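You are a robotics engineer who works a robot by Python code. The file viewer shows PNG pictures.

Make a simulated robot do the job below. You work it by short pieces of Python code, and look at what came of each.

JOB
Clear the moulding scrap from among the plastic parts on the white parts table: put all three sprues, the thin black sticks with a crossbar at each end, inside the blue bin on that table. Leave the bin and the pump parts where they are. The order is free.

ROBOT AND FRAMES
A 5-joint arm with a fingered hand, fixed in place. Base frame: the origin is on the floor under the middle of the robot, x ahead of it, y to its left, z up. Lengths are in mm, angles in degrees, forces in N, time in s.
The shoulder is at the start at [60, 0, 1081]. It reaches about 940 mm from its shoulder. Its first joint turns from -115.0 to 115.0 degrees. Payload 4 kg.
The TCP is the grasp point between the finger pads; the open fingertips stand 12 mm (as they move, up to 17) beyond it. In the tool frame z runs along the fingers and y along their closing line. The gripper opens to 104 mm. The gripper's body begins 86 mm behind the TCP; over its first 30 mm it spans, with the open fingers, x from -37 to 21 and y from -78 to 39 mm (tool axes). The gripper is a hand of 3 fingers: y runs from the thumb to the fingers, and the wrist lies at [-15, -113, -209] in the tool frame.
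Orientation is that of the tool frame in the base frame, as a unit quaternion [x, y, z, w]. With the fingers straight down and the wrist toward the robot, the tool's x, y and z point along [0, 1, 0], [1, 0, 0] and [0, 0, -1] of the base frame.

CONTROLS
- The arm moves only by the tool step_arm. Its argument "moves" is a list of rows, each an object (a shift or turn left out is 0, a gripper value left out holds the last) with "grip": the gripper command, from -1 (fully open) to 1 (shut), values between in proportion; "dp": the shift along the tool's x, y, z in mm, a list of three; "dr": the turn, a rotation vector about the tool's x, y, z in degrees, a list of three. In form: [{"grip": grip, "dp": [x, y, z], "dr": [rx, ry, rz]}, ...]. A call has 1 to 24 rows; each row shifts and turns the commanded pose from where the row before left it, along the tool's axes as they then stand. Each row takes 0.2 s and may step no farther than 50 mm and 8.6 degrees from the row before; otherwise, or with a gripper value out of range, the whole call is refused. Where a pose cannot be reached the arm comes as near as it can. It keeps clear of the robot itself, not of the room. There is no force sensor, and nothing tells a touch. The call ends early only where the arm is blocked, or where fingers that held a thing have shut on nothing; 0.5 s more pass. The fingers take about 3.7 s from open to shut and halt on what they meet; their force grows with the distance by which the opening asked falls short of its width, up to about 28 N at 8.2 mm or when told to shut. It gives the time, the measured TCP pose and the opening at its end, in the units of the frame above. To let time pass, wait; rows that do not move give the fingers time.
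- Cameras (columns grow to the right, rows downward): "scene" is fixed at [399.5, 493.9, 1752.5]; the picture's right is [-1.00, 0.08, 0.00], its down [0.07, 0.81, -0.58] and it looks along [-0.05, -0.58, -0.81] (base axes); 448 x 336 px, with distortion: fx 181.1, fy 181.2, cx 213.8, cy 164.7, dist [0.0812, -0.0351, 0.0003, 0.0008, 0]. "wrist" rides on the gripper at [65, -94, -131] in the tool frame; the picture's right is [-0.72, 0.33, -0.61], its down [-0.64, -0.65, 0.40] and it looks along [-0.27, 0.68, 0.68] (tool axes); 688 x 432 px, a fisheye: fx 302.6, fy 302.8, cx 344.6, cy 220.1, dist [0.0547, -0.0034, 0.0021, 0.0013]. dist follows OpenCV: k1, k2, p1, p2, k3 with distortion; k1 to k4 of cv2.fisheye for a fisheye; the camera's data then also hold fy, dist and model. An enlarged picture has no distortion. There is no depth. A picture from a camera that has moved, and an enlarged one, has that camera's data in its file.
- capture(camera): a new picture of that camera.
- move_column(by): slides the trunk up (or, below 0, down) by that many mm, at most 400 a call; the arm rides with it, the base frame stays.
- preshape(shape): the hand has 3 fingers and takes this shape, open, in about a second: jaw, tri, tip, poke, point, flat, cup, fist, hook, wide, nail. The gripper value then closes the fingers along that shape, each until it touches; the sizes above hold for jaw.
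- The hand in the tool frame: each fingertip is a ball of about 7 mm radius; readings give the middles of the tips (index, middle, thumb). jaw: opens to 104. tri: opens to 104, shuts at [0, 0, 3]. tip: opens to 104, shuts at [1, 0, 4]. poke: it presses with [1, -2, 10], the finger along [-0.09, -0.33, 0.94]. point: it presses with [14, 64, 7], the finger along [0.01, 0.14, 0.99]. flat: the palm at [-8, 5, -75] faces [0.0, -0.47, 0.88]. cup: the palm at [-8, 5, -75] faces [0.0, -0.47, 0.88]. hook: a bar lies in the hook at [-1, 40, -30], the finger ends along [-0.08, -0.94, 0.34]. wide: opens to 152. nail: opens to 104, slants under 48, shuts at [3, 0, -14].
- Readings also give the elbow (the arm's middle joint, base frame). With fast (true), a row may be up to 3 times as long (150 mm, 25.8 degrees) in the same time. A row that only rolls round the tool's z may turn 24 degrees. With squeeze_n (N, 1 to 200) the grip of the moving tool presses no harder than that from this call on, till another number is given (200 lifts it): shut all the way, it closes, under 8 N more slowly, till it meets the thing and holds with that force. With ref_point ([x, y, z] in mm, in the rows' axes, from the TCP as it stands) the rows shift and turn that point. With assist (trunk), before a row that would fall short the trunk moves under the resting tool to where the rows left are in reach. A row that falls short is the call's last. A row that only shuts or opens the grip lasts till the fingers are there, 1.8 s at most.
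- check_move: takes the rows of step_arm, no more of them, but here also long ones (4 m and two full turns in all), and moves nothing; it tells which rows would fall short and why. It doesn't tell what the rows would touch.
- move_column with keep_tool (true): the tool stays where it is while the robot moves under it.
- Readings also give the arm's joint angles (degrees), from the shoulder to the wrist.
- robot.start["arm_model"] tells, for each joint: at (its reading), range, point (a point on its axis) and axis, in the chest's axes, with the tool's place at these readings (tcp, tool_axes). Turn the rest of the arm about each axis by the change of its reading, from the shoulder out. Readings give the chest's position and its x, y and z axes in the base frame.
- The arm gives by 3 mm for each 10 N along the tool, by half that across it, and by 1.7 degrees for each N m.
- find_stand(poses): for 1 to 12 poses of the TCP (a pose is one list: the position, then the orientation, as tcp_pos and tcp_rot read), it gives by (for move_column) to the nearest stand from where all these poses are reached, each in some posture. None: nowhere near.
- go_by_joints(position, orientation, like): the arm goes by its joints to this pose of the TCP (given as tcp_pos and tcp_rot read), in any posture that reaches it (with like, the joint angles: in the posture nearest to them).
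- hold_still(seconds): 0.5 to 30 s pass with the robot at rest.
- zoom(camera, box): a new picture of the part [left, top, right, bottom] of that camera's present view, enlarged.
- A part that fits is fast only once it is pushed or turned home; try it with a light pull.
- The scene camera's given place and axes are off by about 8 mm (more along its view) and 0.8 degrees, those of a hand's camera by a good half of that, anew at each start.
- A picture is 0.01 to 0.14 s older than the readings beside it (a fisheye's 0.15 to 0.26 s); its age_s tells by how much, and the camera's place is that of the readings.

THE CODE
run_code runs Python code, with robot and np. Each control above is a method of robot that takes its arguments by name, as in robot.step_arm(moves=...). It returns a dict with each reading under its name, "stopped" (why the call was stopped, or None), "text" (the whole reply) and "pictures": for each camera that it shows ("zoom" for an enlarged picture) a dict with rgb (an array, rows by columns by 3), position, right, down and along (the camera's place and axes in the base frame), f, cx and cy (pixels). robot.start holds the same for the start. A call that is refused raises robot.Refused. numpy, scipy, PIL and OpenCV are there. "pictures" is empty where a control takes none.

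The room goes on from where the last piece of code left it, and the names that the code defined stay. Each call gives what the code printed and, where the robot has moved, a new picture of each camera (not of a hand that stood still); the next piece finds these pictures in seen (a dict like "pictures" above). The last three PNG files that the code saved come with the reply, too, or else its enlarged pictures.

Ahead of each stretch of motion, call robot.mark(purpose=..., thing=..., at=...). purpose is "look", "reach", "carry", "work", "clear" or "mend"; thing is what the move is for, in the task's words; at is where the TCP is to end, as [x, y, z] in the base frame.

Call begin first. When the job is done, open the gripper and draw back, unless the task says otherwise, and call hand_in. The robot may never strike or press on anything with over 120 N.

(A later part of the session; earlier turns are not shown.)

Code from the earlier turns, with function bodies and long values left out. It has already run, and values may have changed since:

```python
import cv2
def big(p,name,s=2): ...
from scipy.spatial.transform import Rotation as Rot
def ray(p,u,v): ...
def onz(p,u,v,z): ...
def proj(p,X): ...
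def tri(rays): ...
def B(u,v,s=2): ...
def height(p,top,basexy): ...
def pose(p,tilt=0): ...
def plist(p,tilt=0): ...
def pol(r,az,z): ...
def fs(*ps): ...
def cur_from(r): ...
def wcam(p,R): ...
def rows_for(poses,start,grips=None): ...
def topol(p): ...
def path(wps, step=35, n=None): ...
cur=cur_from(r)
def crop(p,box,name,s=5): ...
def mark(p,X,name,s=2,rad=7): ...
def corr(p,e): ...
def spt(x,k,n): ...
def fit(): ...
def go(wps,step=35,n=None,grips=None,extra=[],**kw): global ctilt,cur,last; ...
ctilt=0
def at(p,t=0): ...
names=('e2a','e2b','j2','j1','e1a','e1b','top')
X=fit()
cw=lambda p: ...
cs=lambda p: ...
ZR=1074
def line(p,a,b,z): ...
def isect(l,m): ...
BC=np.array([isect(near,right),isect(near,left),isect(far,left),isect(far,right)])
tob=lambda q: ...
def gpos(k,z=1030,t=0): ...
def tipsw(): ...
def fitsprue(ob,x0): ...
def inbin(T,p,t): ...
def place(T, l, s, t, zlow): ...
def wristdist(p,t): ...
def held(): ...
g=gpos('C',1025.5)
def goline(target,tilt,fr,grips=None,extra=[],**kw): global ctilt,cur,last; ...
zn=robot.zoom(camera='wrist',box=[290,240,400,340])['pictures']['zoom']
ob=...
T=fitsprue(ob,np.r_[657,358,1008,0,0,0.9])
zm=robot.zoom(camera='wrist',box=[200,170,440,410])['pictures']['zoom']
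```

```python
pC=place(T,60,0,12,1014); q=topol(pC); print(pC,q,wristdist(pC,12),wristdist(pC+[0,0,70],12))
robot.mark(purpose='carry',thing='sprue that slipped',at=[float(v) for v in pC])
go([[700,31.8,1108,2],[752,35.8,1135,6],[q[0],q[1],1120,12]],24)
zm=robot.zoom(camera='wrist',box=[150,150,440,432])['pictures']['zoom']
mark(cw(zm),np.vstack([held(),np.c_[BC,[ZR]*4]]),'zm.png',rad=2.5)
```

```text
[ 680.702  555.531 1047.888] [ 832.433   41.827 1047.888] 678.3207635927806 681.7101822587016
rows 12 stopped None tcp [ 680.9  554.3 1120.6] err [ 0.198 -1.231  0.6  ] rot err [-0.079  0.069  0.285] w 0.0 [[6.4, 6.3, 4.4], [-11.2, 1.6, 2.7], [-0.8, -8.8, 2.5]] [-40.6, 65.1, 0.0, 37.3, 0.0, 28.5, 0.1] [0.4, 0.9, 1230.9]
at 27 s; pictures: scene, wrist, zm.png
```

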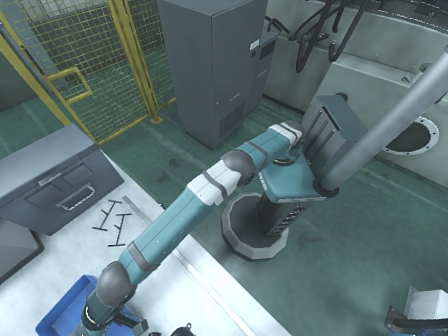

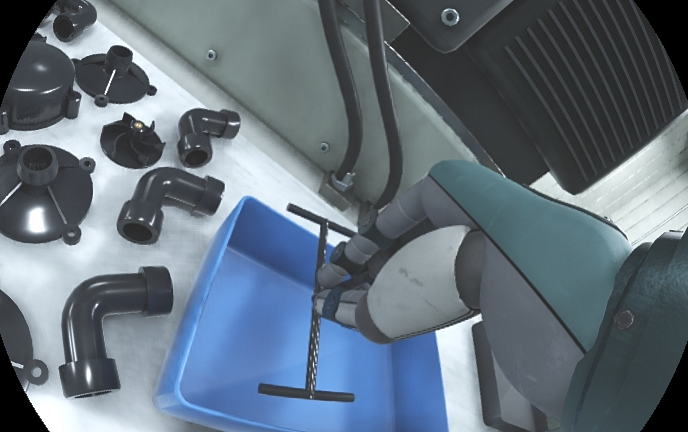

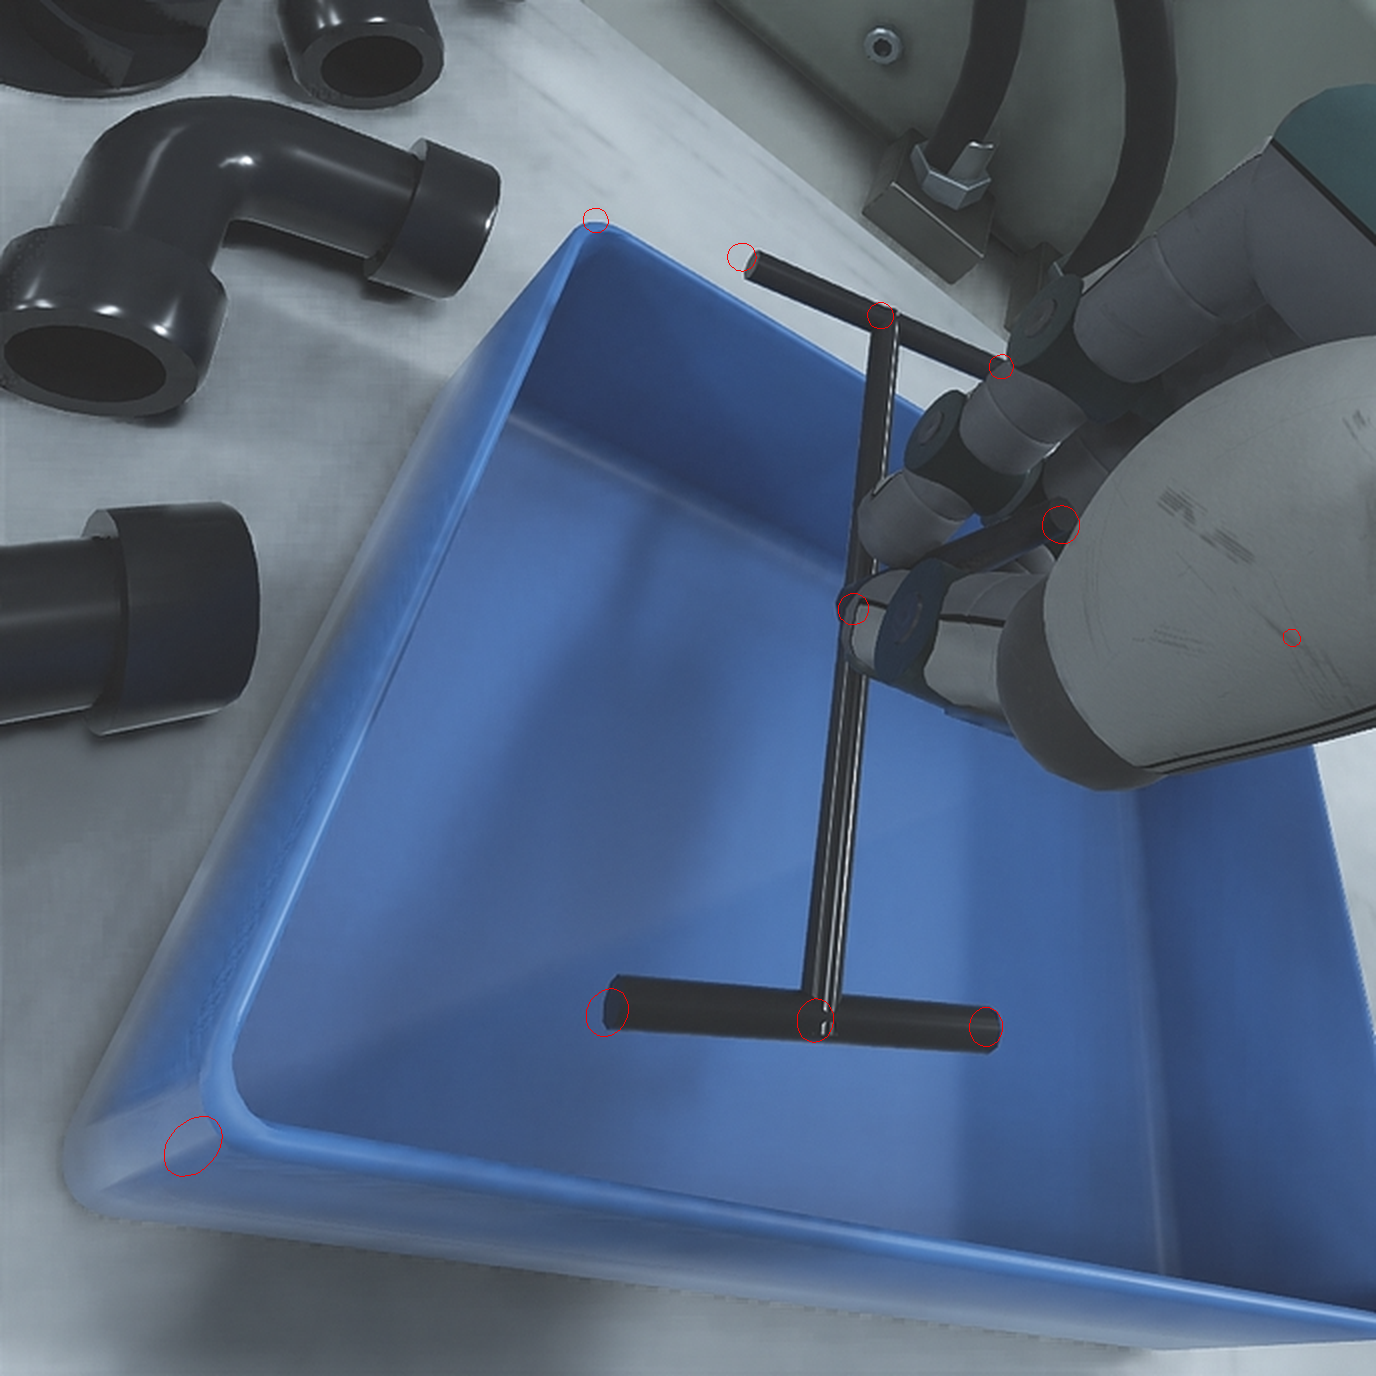

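```python
goline(pC,12,[8,16,18,16,10,4])
robot.mark(purpose='clear',thing='first sprue, in the bin',at=[float(pC[0]),float(pC[1]),1115])
last=robot.step_arm(moves=[{'grip':0.45}]); cur=cur_from(last); print(last['text'])
zm=robot.zoom(camera='wrist',box=[150,130,450,432])['pictures']['zoom']; big(zm,'zm.png')
```

```text
stopped None t 28.8 tcp [ 681.6  556.  1046.6] err [ 0.898  0.469 -1.288] rot err [-0.125 -0.008  0.019] w 0.0 [[6.4, 6.3, 4.4], [-11.2, 1.6, 2.7], [-0.8, -8.8, 2.5]]
clock: 30.0
tcp_pos: [681.5, 556.0, 1046.8]
tcp_rot: [0.414, 0.904, 0.095, 0.045]
grip_width: 28.7
shape: jaw
fingertips: [[6.4, 21.9, 4.1], [-11.0, 21.5, 2.8], [0.3, -23.4, 2.8]]
joint angles: [-40.8, 70.2, 0.0, 39.2, 0.0, 21.5, -0.2]
elbow: [309.1, 216.8, 1311.6]
joints allow a turn about the tool's z of: [0.0, 0.0]
trunk travel left (down, up): [-744.0, 246.0]
chest position: [0.6, 1.0, 1230.9]
chest axes: [[1.0, 0.0, -0.0001], [0.0, 1.0, -0.0002], [0.0001, 0.0002, 1.0]]
at 30 s; pictures: scene, wrist, zm.png
```

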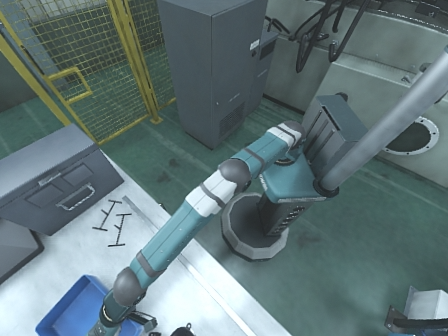

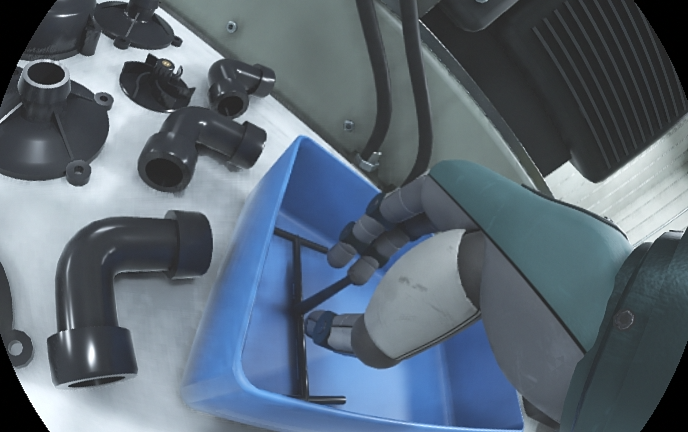

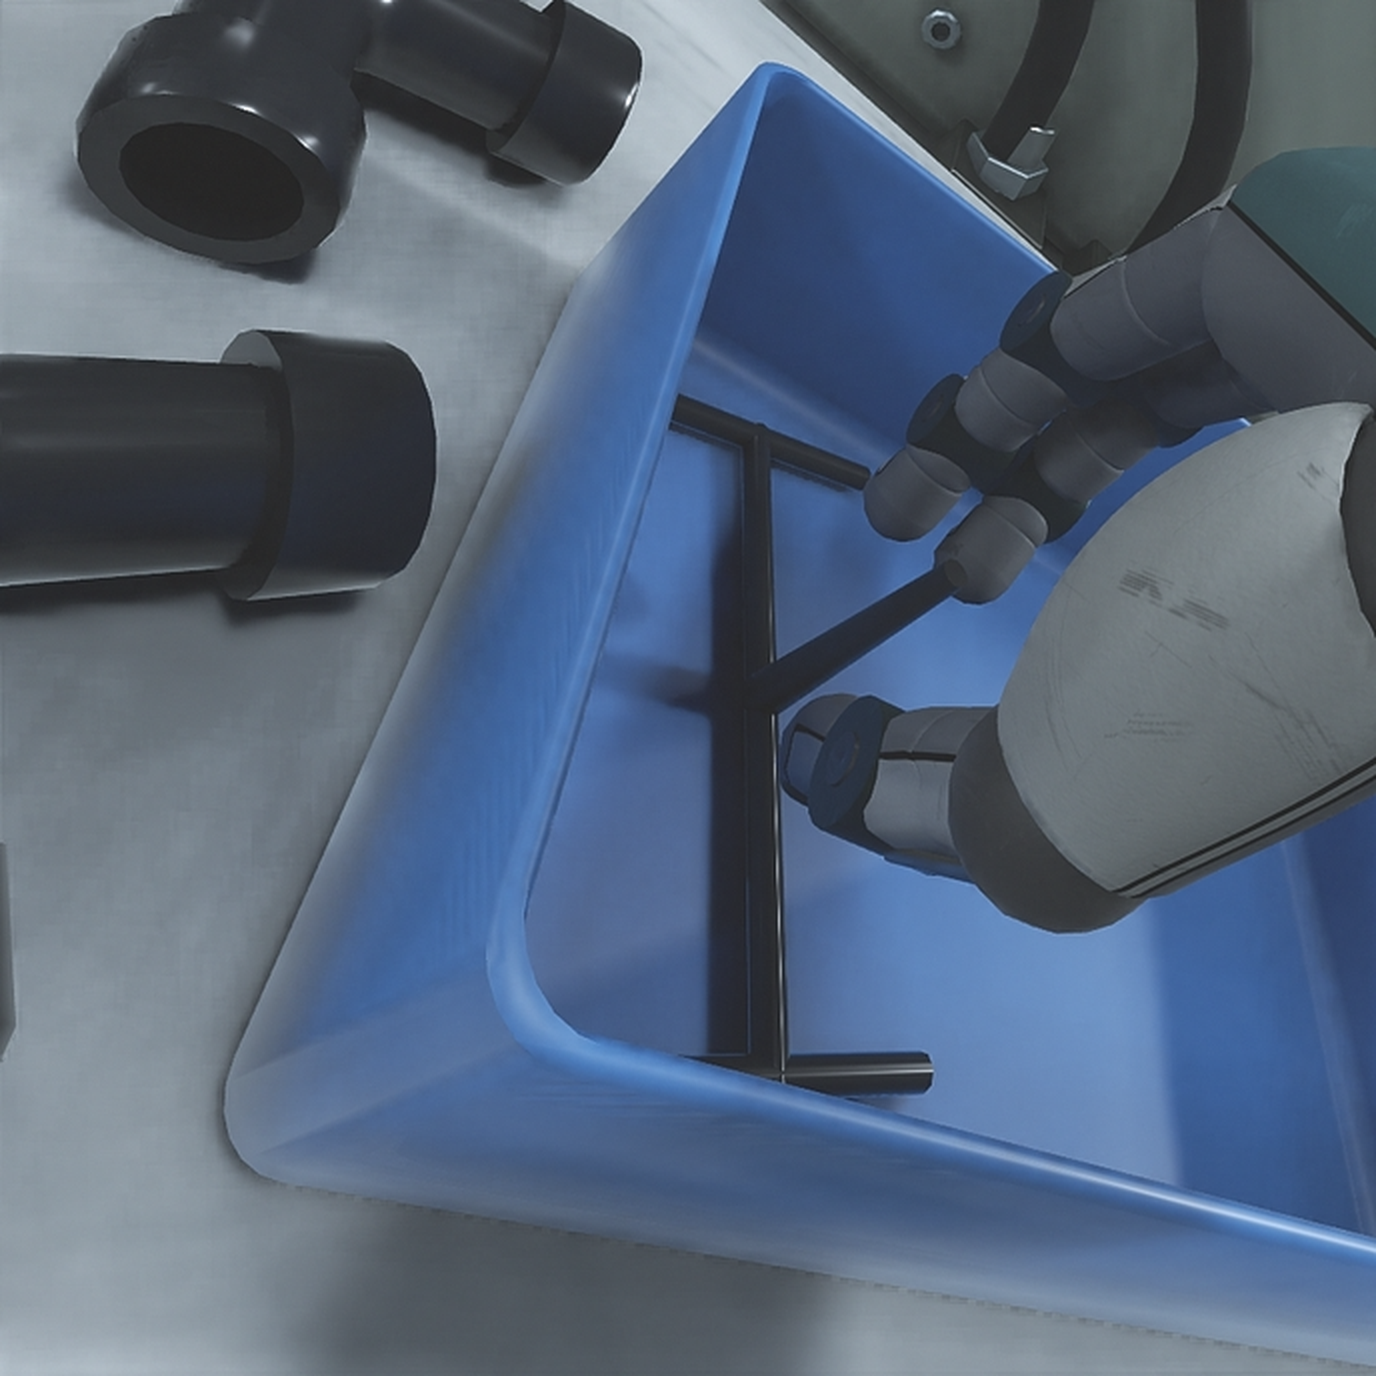

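```python
g=gpos('B',1025.5); q=topol(g); q0=topol(cur[0]); print(g,q)
robot.mark(purpose='reach',thing='second sprue',at=[float(v) for v in g])
go([[q0[0]-1,q0[1],1085,12],[q0[0]-22,q0[1]-2.0,1120,9],[735,27,1122,2],[q[0],q[1],1088,0]],32)
zm=robot.zoom(camera='wrist',box=[180,190,420,430])['pictures']['zoom']
mark(cw(zm),np.array([spt(X,'B',n) for n in names]),'zm.png',rad=2.5)
print(dict(zip(names,((proj(cw(zm),[spt(X,'B',n) for n in names])+.5)*2).round().tolist())))
```

```text
[ 731.097  242.212 1025.5  ] [ 712.957   19.826 1025.5  ]
rows 13 stopped None tcp [ 734.4  244.5 1085.4] err [ 3.303  2.288 -2.6  ] rot err [-0.16  -0.026 -0.075] w 28.2 [[6.4, 21.9, 4.1], [-10.8, 20.3, 3.7], [-0.3, -21.4, 4.0]] [-18.7, 47.2, 0.0, 71.9, 0.0, 23.7, -0.1] [0.4, 0.9, 1230.9]
{'e2a': [574.0, 238.0], 'e2b': [262.0, 436.0], 'j2': [434.0, 327.0], 'j1': [856.0, 894.0], 'e1a': [956.0, 756.0], 'e1b': [734.0, 1061.0], 'top': [816.0, 548.0]}
at 33 s; pictures: scene, wrist, zm.png
```

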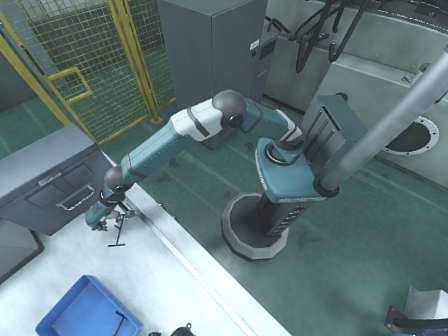

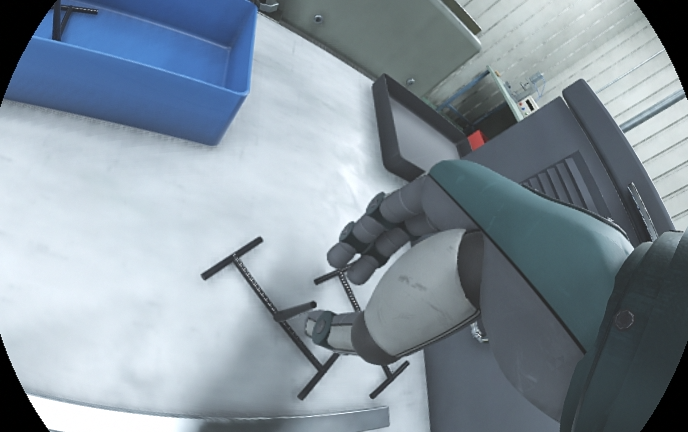

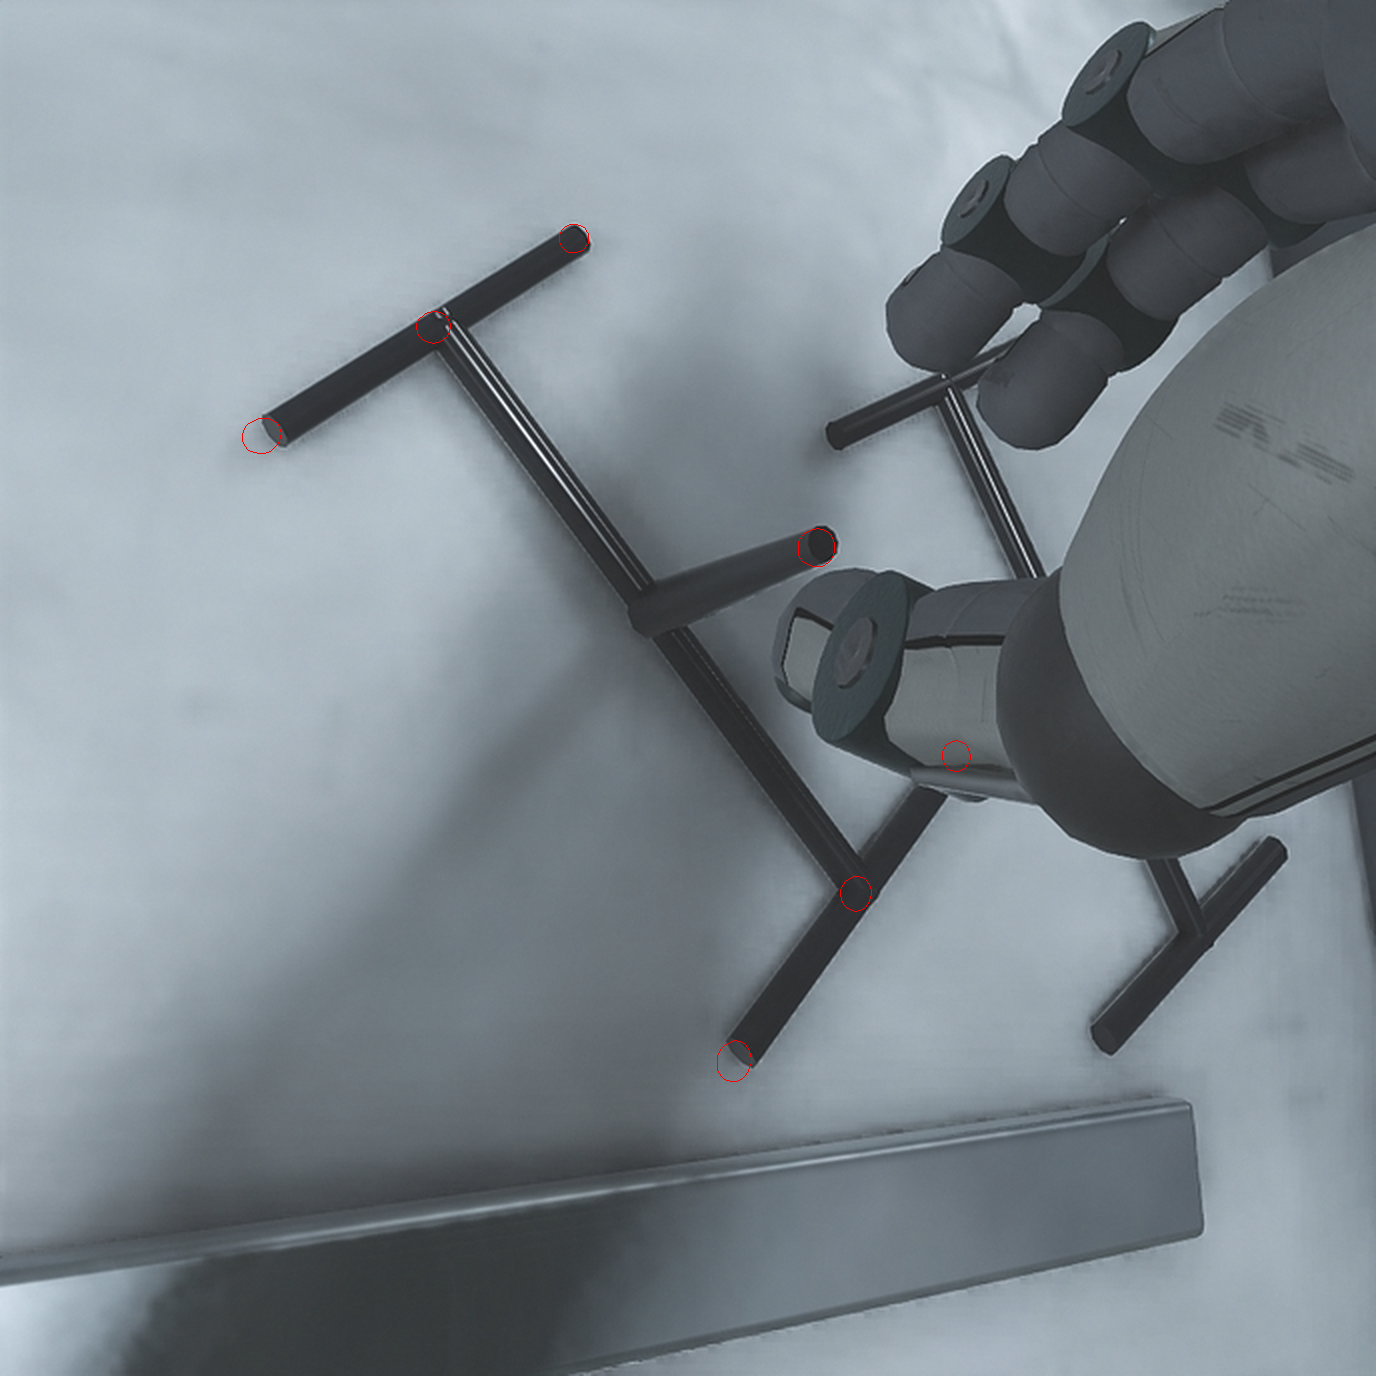

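```python
ob=[(cw(zm),n,B(*q)) for n,q in dict(e2a=(583,236),e2b=(274,431),j2=(441,324),j1=(861,890),e1b=(741,1054),top=(822,544)).items()]
T=fitsprue(ob,np.r_[733,240,1008,0,0,1.57])
g=cur[0]+cur[1]@(T['base']-[-2.0,0.8,19.5]); print(g)
goline(g,0,[7,14,16,13,7,3])
def held_from(Tw): return np.array([Tw[n] for n in names])
zm=robot.zoom(camera='wrist',box=[200,180,440,420])['pictures']['zoom']
mark(cw(zm),np.array([spt(X,'B',n) for n in names]),'zm.png',rad=2.5)
print(dict(zip(names,((proj(cw(zm),[spt(X,'B',n) for n in names])+.5)*2).round().tolist())))
```

```text
rms 0.4188258735708618 pos [ 734.247  239.973 1007.571] ypr [89.591  0.129 -0.293]
{'j1': [-58.3, -20.6, 77.7], 'j2': [49.9, 17.0, 78.0], 'e1a': [-68.2, 7.8, 77.6], 'e1b': [-48.5, -49.0, 77.7], 'e2a': [40.1, 45.3, 77.9], 'e2b': [59.8, -11.4, 78.1], 'top': [-4.0, -1.9, 26.6], 'base': [-4.2, -1.8, 77.8]}
[ 732.794  241.602 1027.068]
stopped None t 34.8 tcp [ 730.6  240.  1028.2] err [-2.194 -1.602  1.132] rot err [-0.067 -0.093 -0.005] w 28.2 [[6.4, 21.9, 4.1], [-10.8, 20.3, 3.7], [-0.3, -21.4, 4.0]]
{'e2a': [603.0, 104.0], 'e2b': [250.0, 303.0], 'j2': [448.0, 192.0], 'j1': [967.0, 900.0], 'e1a': [1065.0, 741.0], 'e1b': [844.0, 1102.0], 'top': [976.0, 436.0]}
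at 35 s; pictures: scene, wrist, zm.png
```

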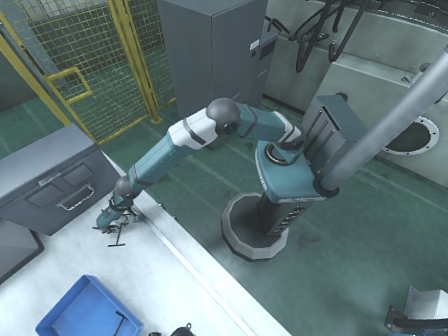

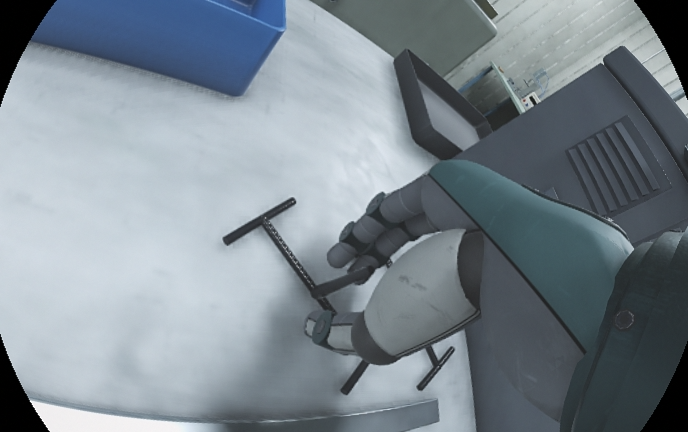

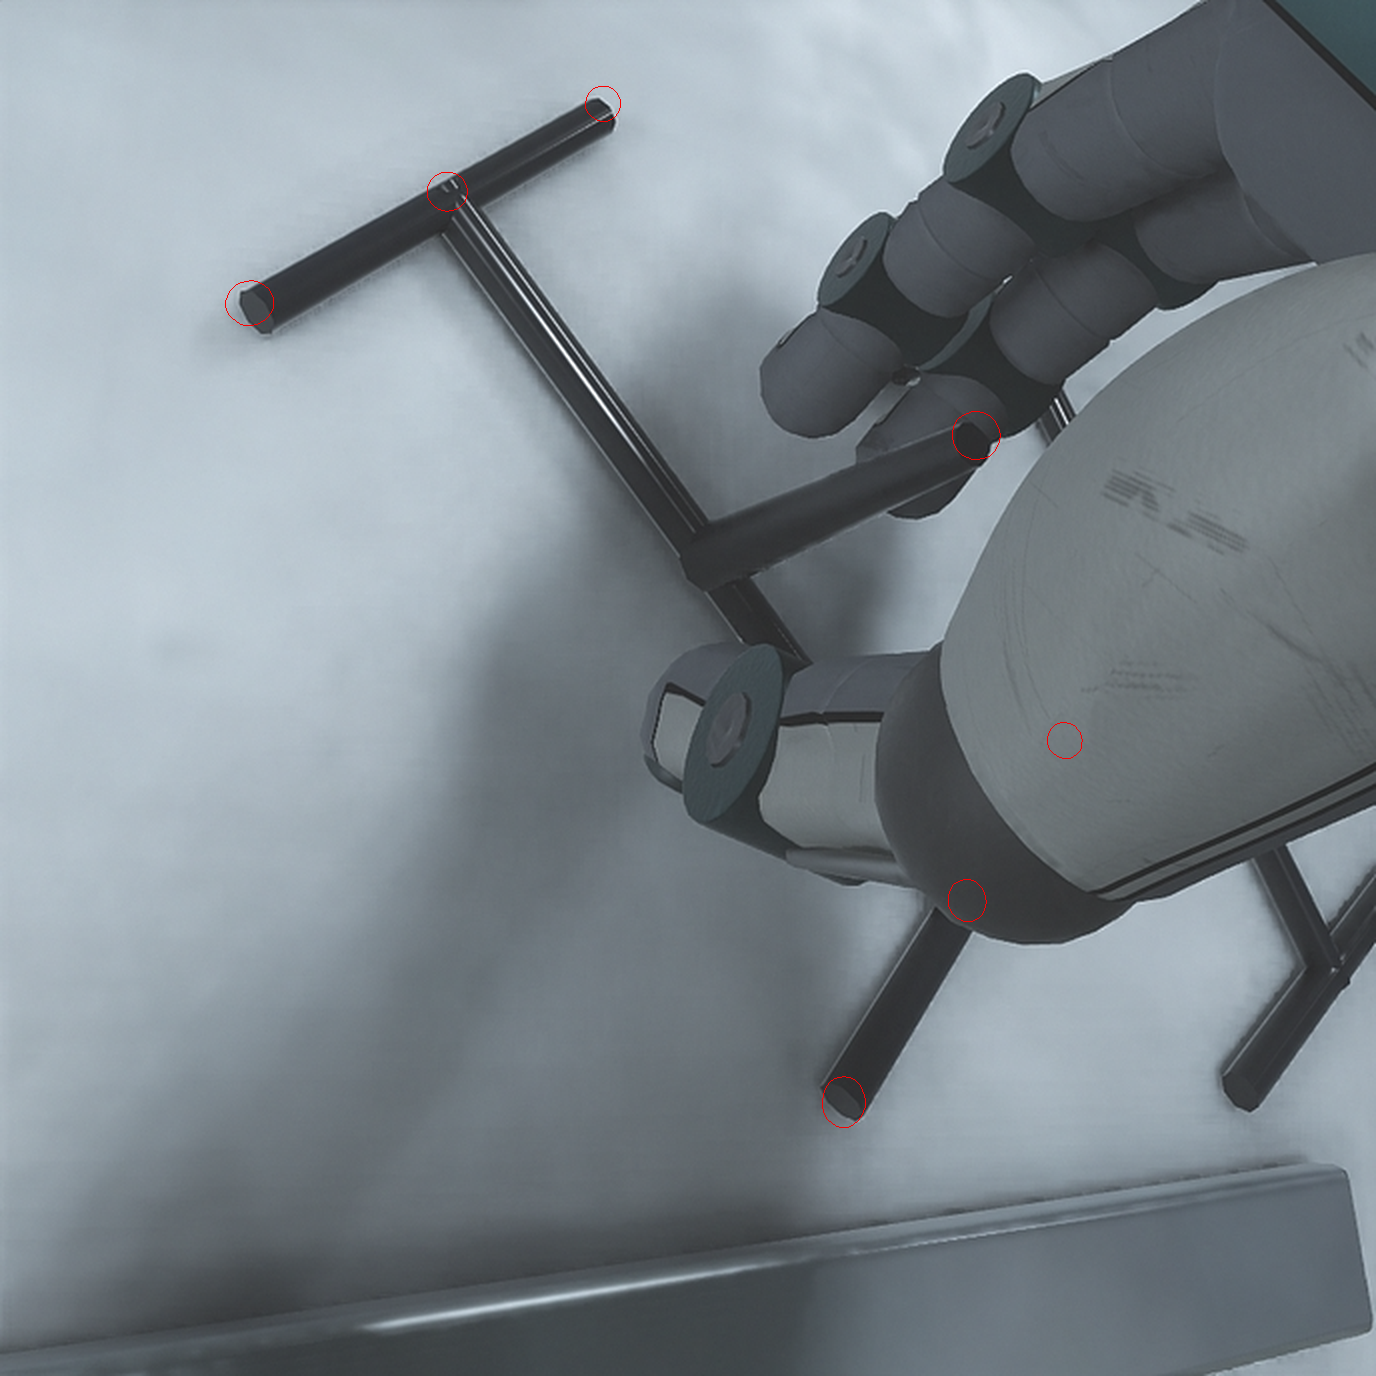

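```python
ob=[(cw(zm),n,B(*q)) for n,q in dict(e2a=(608,113),e2b=(256,312),j2=(452,200),e1b=(842,1103),top=(972,443)).items()]
T=fitsprue(ob,np.r_[733,240,1008,0,0,1.57])
if abs(T['base'][0]+2)<2.5:
    last=robot.step_arm(moves=[{'grip':0.975},{}],squeeze_n=4); cur=cur_from(last); print(last['text'])
    zm=robot.zoom(camera='wrist',box=[200,180,440,420])['pictures']['zoom']; mark(cw(zm),held(),'zm.png',rad=2.5)
```

```text
rms 0.2308386602657175 pos [ 733.564  239.36  1006.189] ypr [89.524  0.325 -0.483]
{'j1': [-55.7, -16.1, 21.8], 'j2': [52.6, 21.3, 22.3], 'e1a': [-65.5, 12.3, 21.6], 'e1b': [-45.9, -44.5, 22.0], 'e2a': [42.8, 49.7, 22.1], 'e2b': [62.4, -7.1, 22.5], 'top': [-1.2, 2.3, -29.2], 'base': [-1.5, 2.6, 22.0]}
clock: 37.0
tcp_pos: [730.5, 240.1, 1028.4]
tcp_rot: [0.584, 0.812, 0.0, 0.001]
grip_width: 0.0
shape: jaw
fingertips: [[6.3, 3.9, 3.9], [-11.5, 5.2, 3.5], [-0.5, -8.8, 3.0]]
joint angles: [-18.4, 51.2, 0.0, 74.6, 0.0, 17.1, -0.2]
elbow: [330.4, 92.3, 1413.6]
joints allow a turn about the tool's z of: [0.0, 0.0]
trunk travel left (down, up): [-744.0, 246.0]
chest position: [0.5, 0.9, 1230.9]
chest axes: [[1.0, 0.0, 0.0], [0.0, 1.0, -0.0001], [0.0, 0.0001, 1.0]]
at 37 s; pictures: scene, wrist, zm.png
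```

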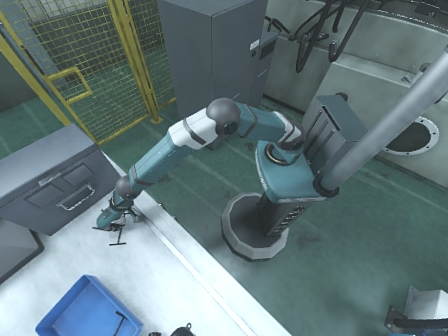

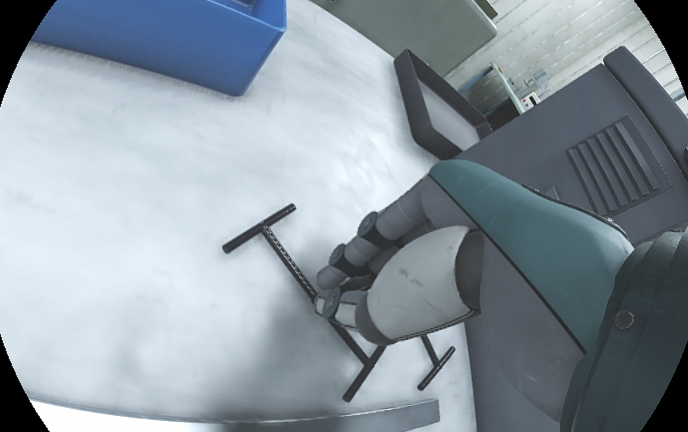

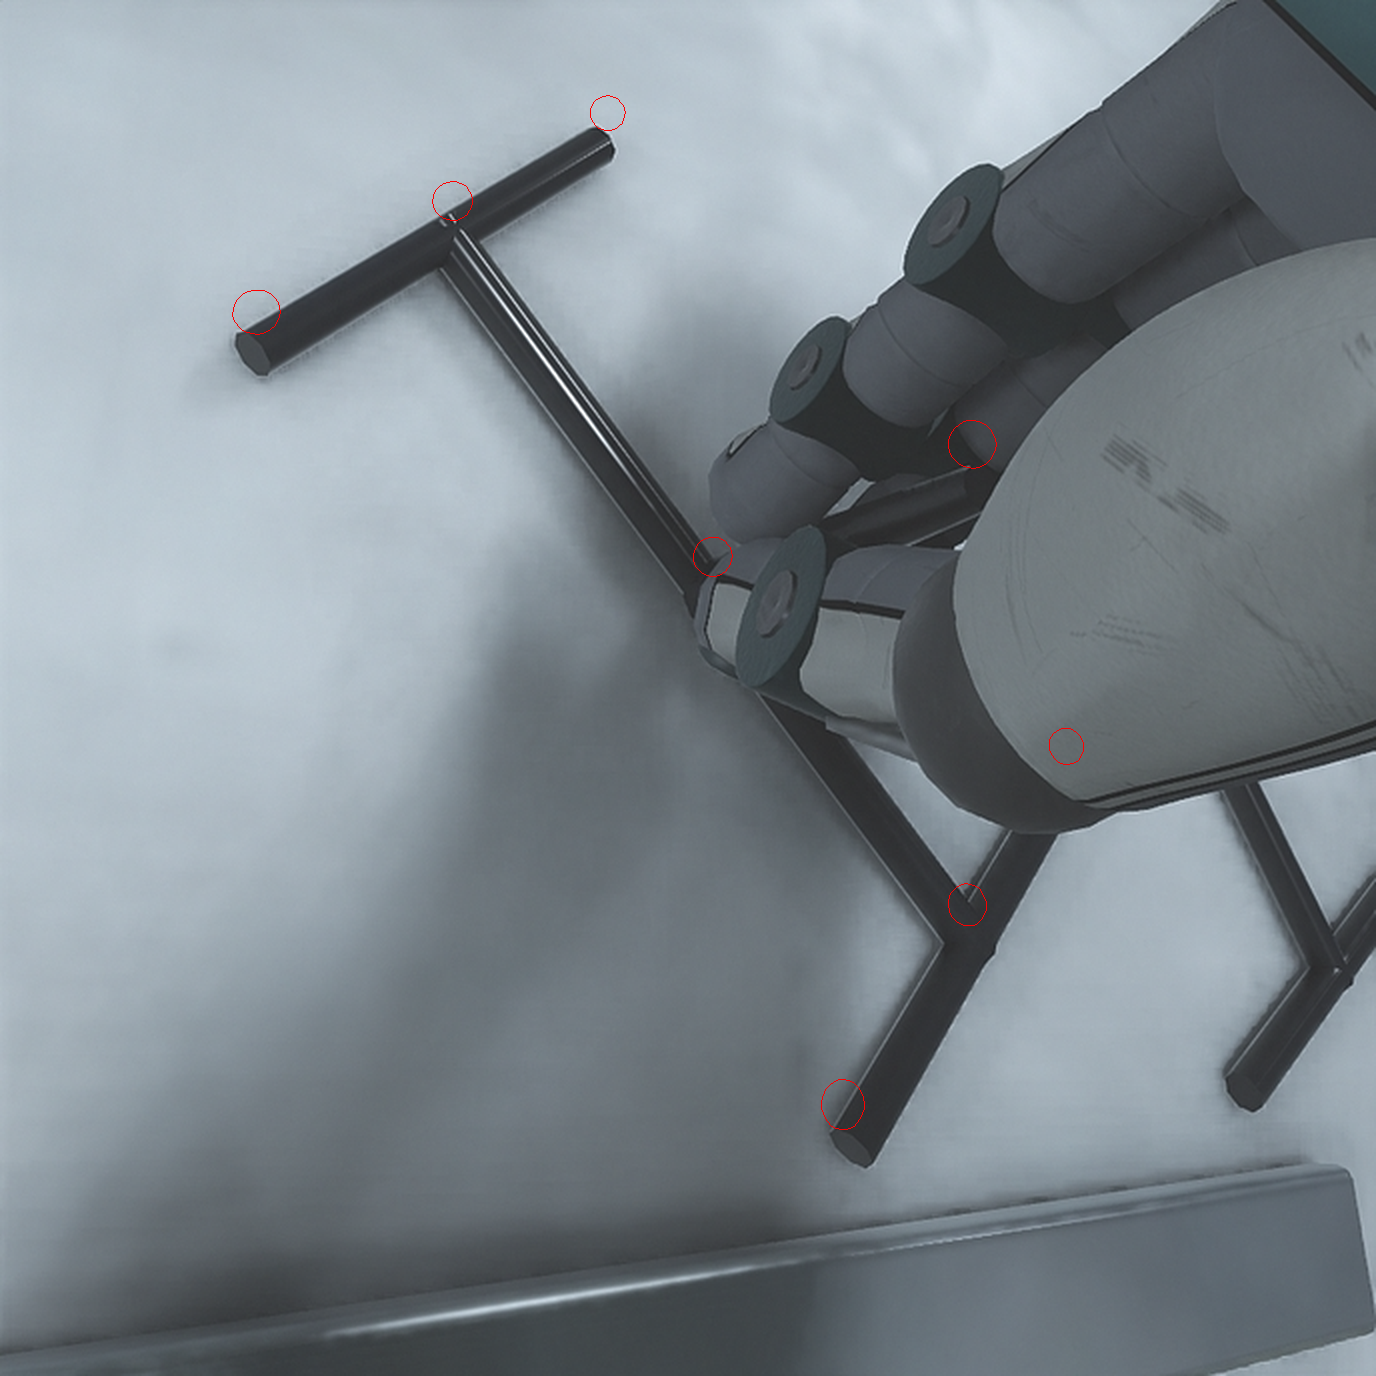

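```python
ob=[(cw(zm),n,B(*q)) for n,q in dict(e2a=(607,143),e2b=(253,354),j2=(450,235),e1b=(853,1148),j1=(970,936),top=(985,487)).items()]
T=fitsprue(ob,np.r_[733,240,1008,0,0,1.57])
for t in (14,16,18):
    p=place(T,-7,0,t,1015); print(t,p,wristdist(p,t),wristdist(p+[0,0,70],t),{n:v.round().tolist() for n,v in inbin(T,p,t).items() if n[0]=='e'})
pB=place(T,-7,0,16,1015)
robot.mark(purpose='carry',thing='second sprue',at=[float(v) for v in pB])
goline(cur[0]+[0,0,30],0,[2,4,6,7,7,4])
zm=robot.zoom(camera='wrist',box=[200,180,440,420])['pictures']['zoom']; mark(cw(zm),held(),'zm.png',rad=2.5)
```

```text
rms 0.7439846763513366 pos [ 730.736  235.727 1006.062] ypr [90.314 -0.305  0.435]
{'j1': [-58.6, -19.1, 22.7], 'j2': [50.2, 16.7, 22.0], 'e1a': [-68.0, 9.4, 23.0], 'e1b': [-49.2, -47.7, 22.4], 'e2a': [40.8, 45.3, 22.2], 'e2b': [59.6, -11.8, 21.7], 'top': [-4.6, -0.9, -28.8], 'base': [-4.2, -1.2, 22.3]}
14 [ 732.534  516.81  1048.303] 687.3132170971318 690.1446118507478 {'e1a': [-71.0, -8.0, 1028.0], 'e1b': [-38.0, -56.0, 1015.0], 'e2a': [24.0, 56.0, 1038.0], 'e2b': [57.0, 8.0, 1024.0]}
16 [ 731.92   516.355 1049.708] 680.5823841952057 683.001739239353 {'e1a': [-71.0, -8.0, 1030.0], 'e1b': [-38.0, -55.0, 1015.0], 'e2a': [24.0, 55.0, 1041.0], 'e2b': [57.0, 8.0, 1026.0]}
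18 [ 731.311  515.904 1051.069] 674.0945279376919 676.0668745276823 {'e1a': [-71.0, -8.0, 1032.0], 'e1b': [-38.0, -55.0, 1015.0], 'e2a': [24.0, 55.0, 1044.0], 'e2b': [57.0, 8.0, 1027.0]}
stopped None t 38.7 tcp [ 730.8  239.3 1058.7] err [ 0.3 -0.8  0.3] rot err [ 0.026 -0.16  -0.061] w 0.0 [[5.5, 3.0, 4.1], [-11.1, 5.2, 4.7], [-0.5, -7.4, 3.7]]
at 39 s; pictures: scene, wrist, zm.png
```

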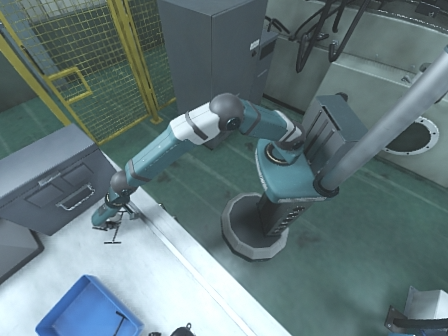

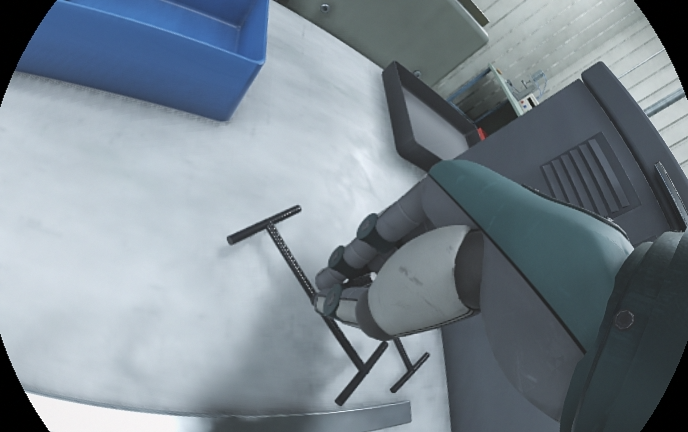

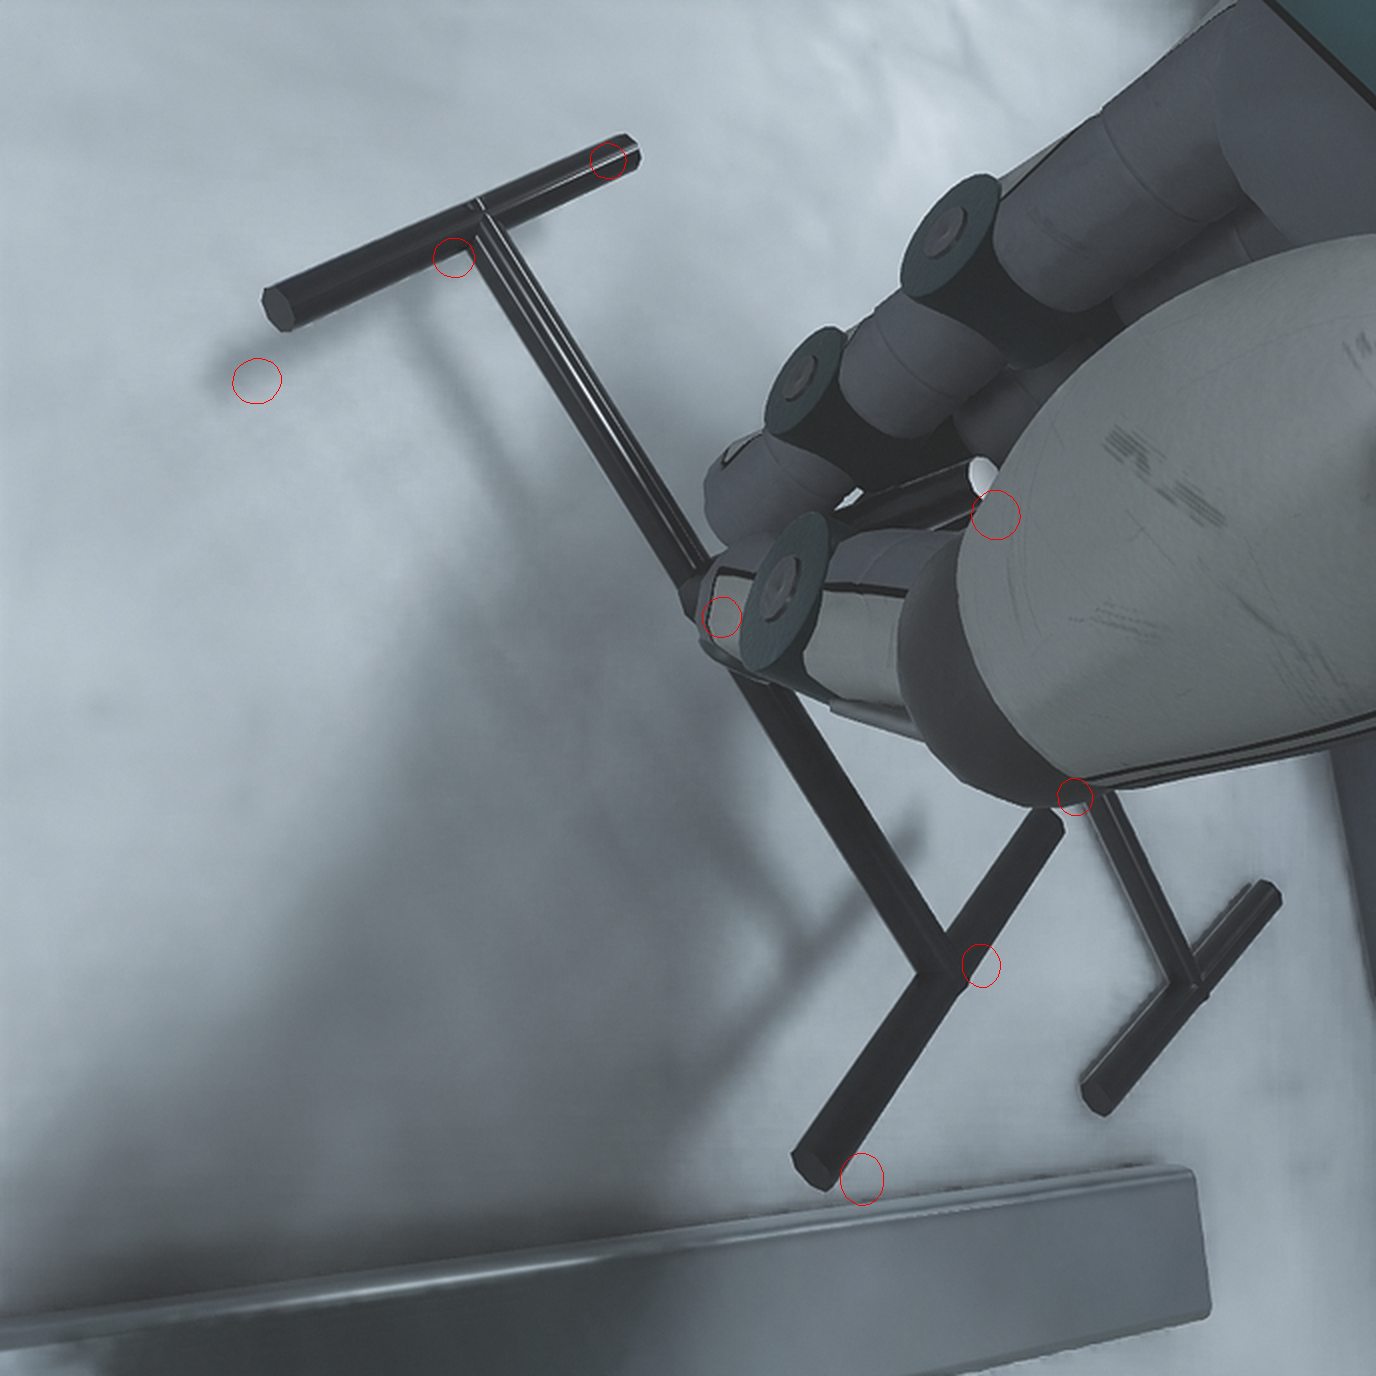

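```python
zprev=zm
last=robot.hold_still(seconds=1.0); cur=cur_from(last); print(last['fingertips'],last['clock'])
zm=robot.zoom(camera='wrist',box=[200,180,440,420])['pictures']['zoom']
def anag(a,b,name):
    A=cv2.cvtColor(a['rgb'],cv2.COLOR_RGB2GRAY);Bq=cv2.cvtColor(b['rgb'],cv2.COLOR_RGB2GRAY)
    big({'rgb':np.dstack([A,Bq,Bq])},name)
anag(zprev,zm,'d.png')
print(cur[1].T@(zm['position']-cur[0]))
```

```text
[[5.5, 3.0, 4.1], [-11.1, 5.2, 4.7], [-0.5, -7.4, 3.7]] 39.7
[  64.189  -94.517 -130.952]
at 40 s; pictures: scene, wrist, d.png
```

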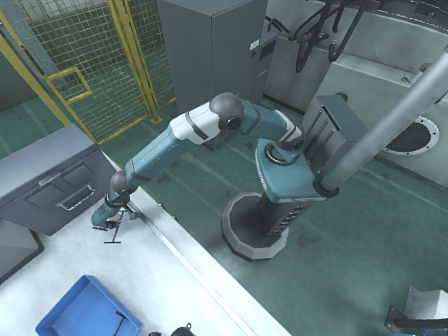

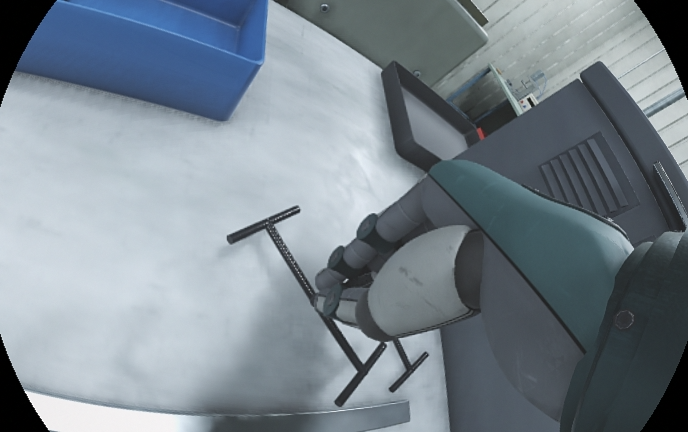

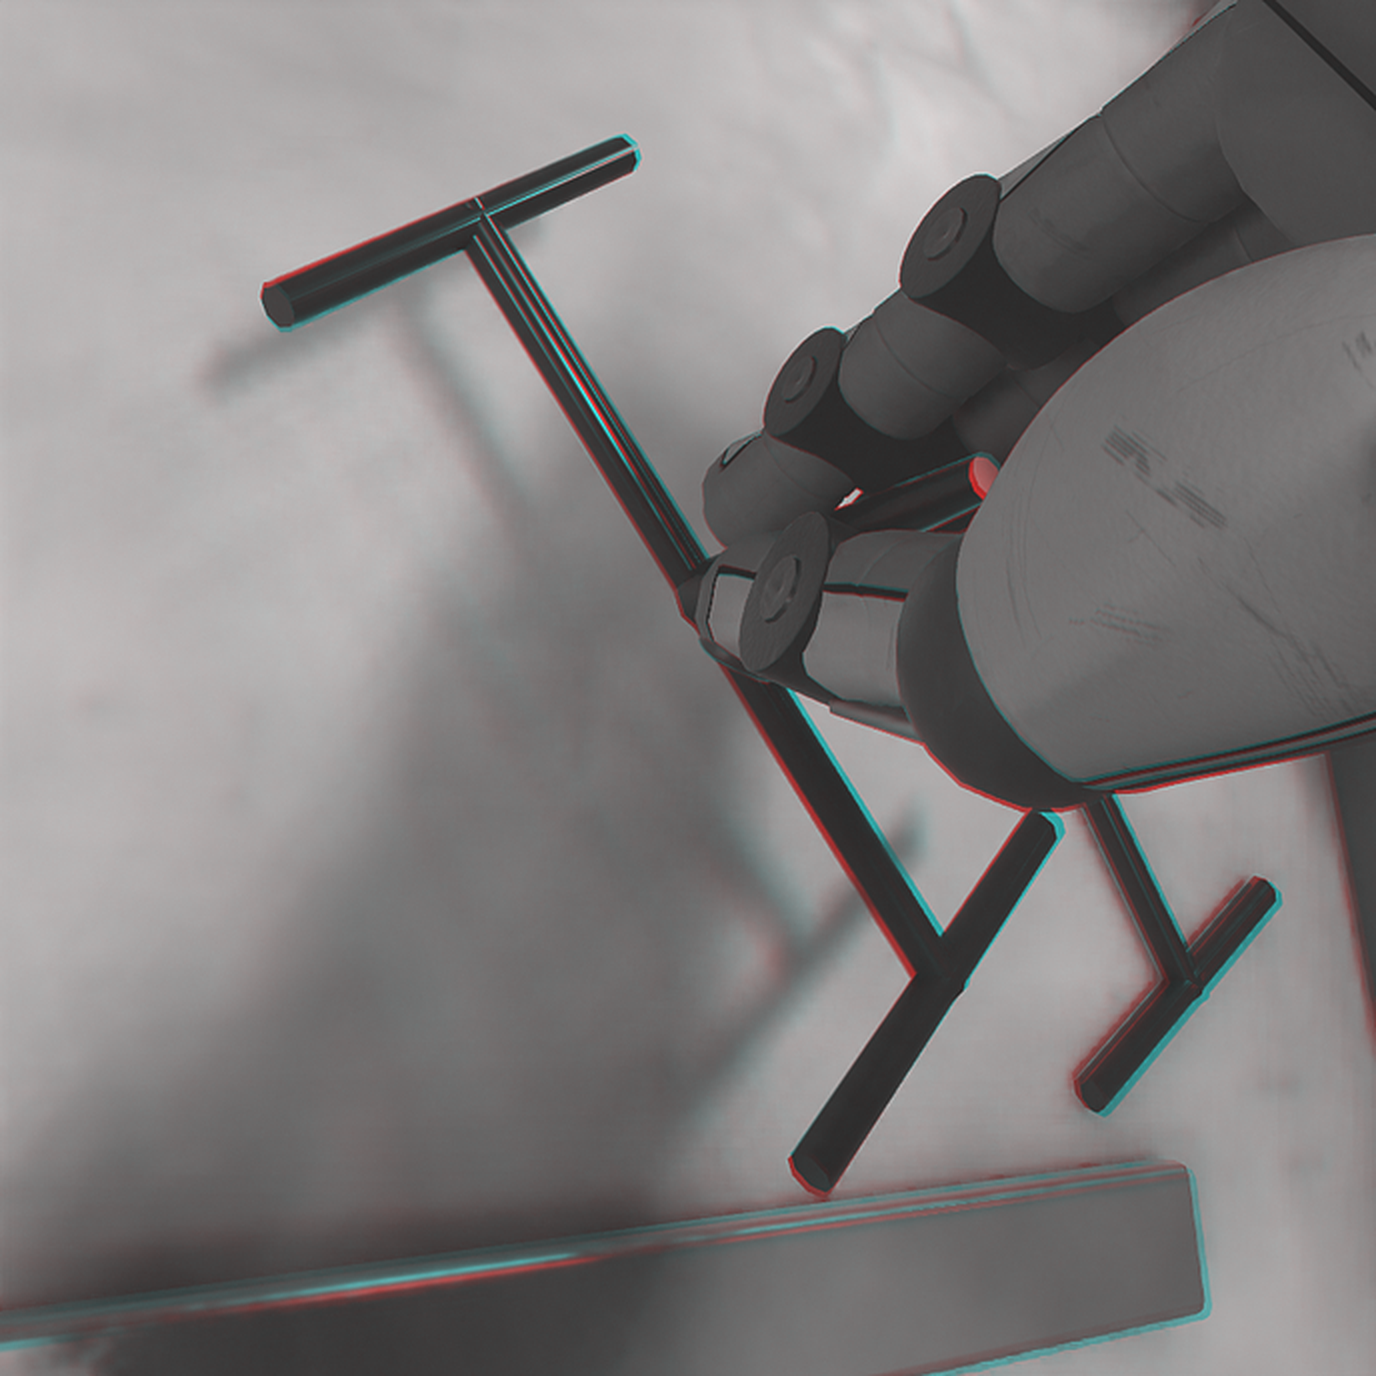

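```python
ob=[(cw(zm),n,B(*q)) for n,q in dict(e2a=(630,152),e2b=(277,306),j2=(476,218),e1b=(808,1174),j1=(940,968),e1a=(1048,826),top=(985,480)).items()]
T=fitsprue(ob,np.r_[733,240,1038,0,0,1.57])
pB=place(T,-7,0,16,1015); q=topol(pB); print(pB,q,{n:v.round().tolist() for n,v in inbin(T,pB,16).items() if n[0]=='e'})
robot.mark(purpose='carry',thing='second sprue',at=[float(v) for v in pB])
go([[718,21.5,1105,2],[770,30,1135,8],[q[0],q[1],1122,16]],28)
zm=robot.zoom(camera='wrist',box=[150,150,440,432])['pictures']['zoom']
mark(cw(zm),np.vstack([held(),np.c_[BC,[ZR]*4]]),'zm.png',rad=2.5)
```

```text
rms 1.236226055394713 pos [ 732.041  236.955 1035.898] ypr [84.486 -0.071  2.893]
{'j1': [-55.1, -23.7, 23.6], 'j2': [49.5, 23.0, 23.0], 'e1a': [-67.3, 3.7, 25.2], 'e1b': [-42.9, -51.1, 22.0], 'e2a': [37.3, 50.4, 24.6], 'e2b': [61.7, -4.4, 21.4], 'top': [-4.1, 2.1, -27.8], 'base': [-2.8, -0.3, 23.3]}
[ 731.849  514.589 1050.236] [ 845.715   37.445 1050.236] {'e1a': [-70.0, -14.0, 1027.0], 'e1b': [-32.0, -58.0, 1015.0], 'e2a': [18.0, 58.0, 1040.0], 'e2b': [56.0, 14.0, 1028.0]}
rows 13 stopped None tcp [ 729.4  512.2 1121.2] err [-2.449 -2.389 -0.8  ] rot err [0.067 0.264 0.385] w 0.0 [[5.5, 3.0, 4.1], [-11.1, 5.2, 4.7], [-0.5, -7.4, 3.7]] [-36.4, 65.0, 0.0, 38.9, 0.0, 23.2, 0.4] [0.6, 1.0, 1230.9]
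at 43 s; pictures: scene, wrist, zm.png
```

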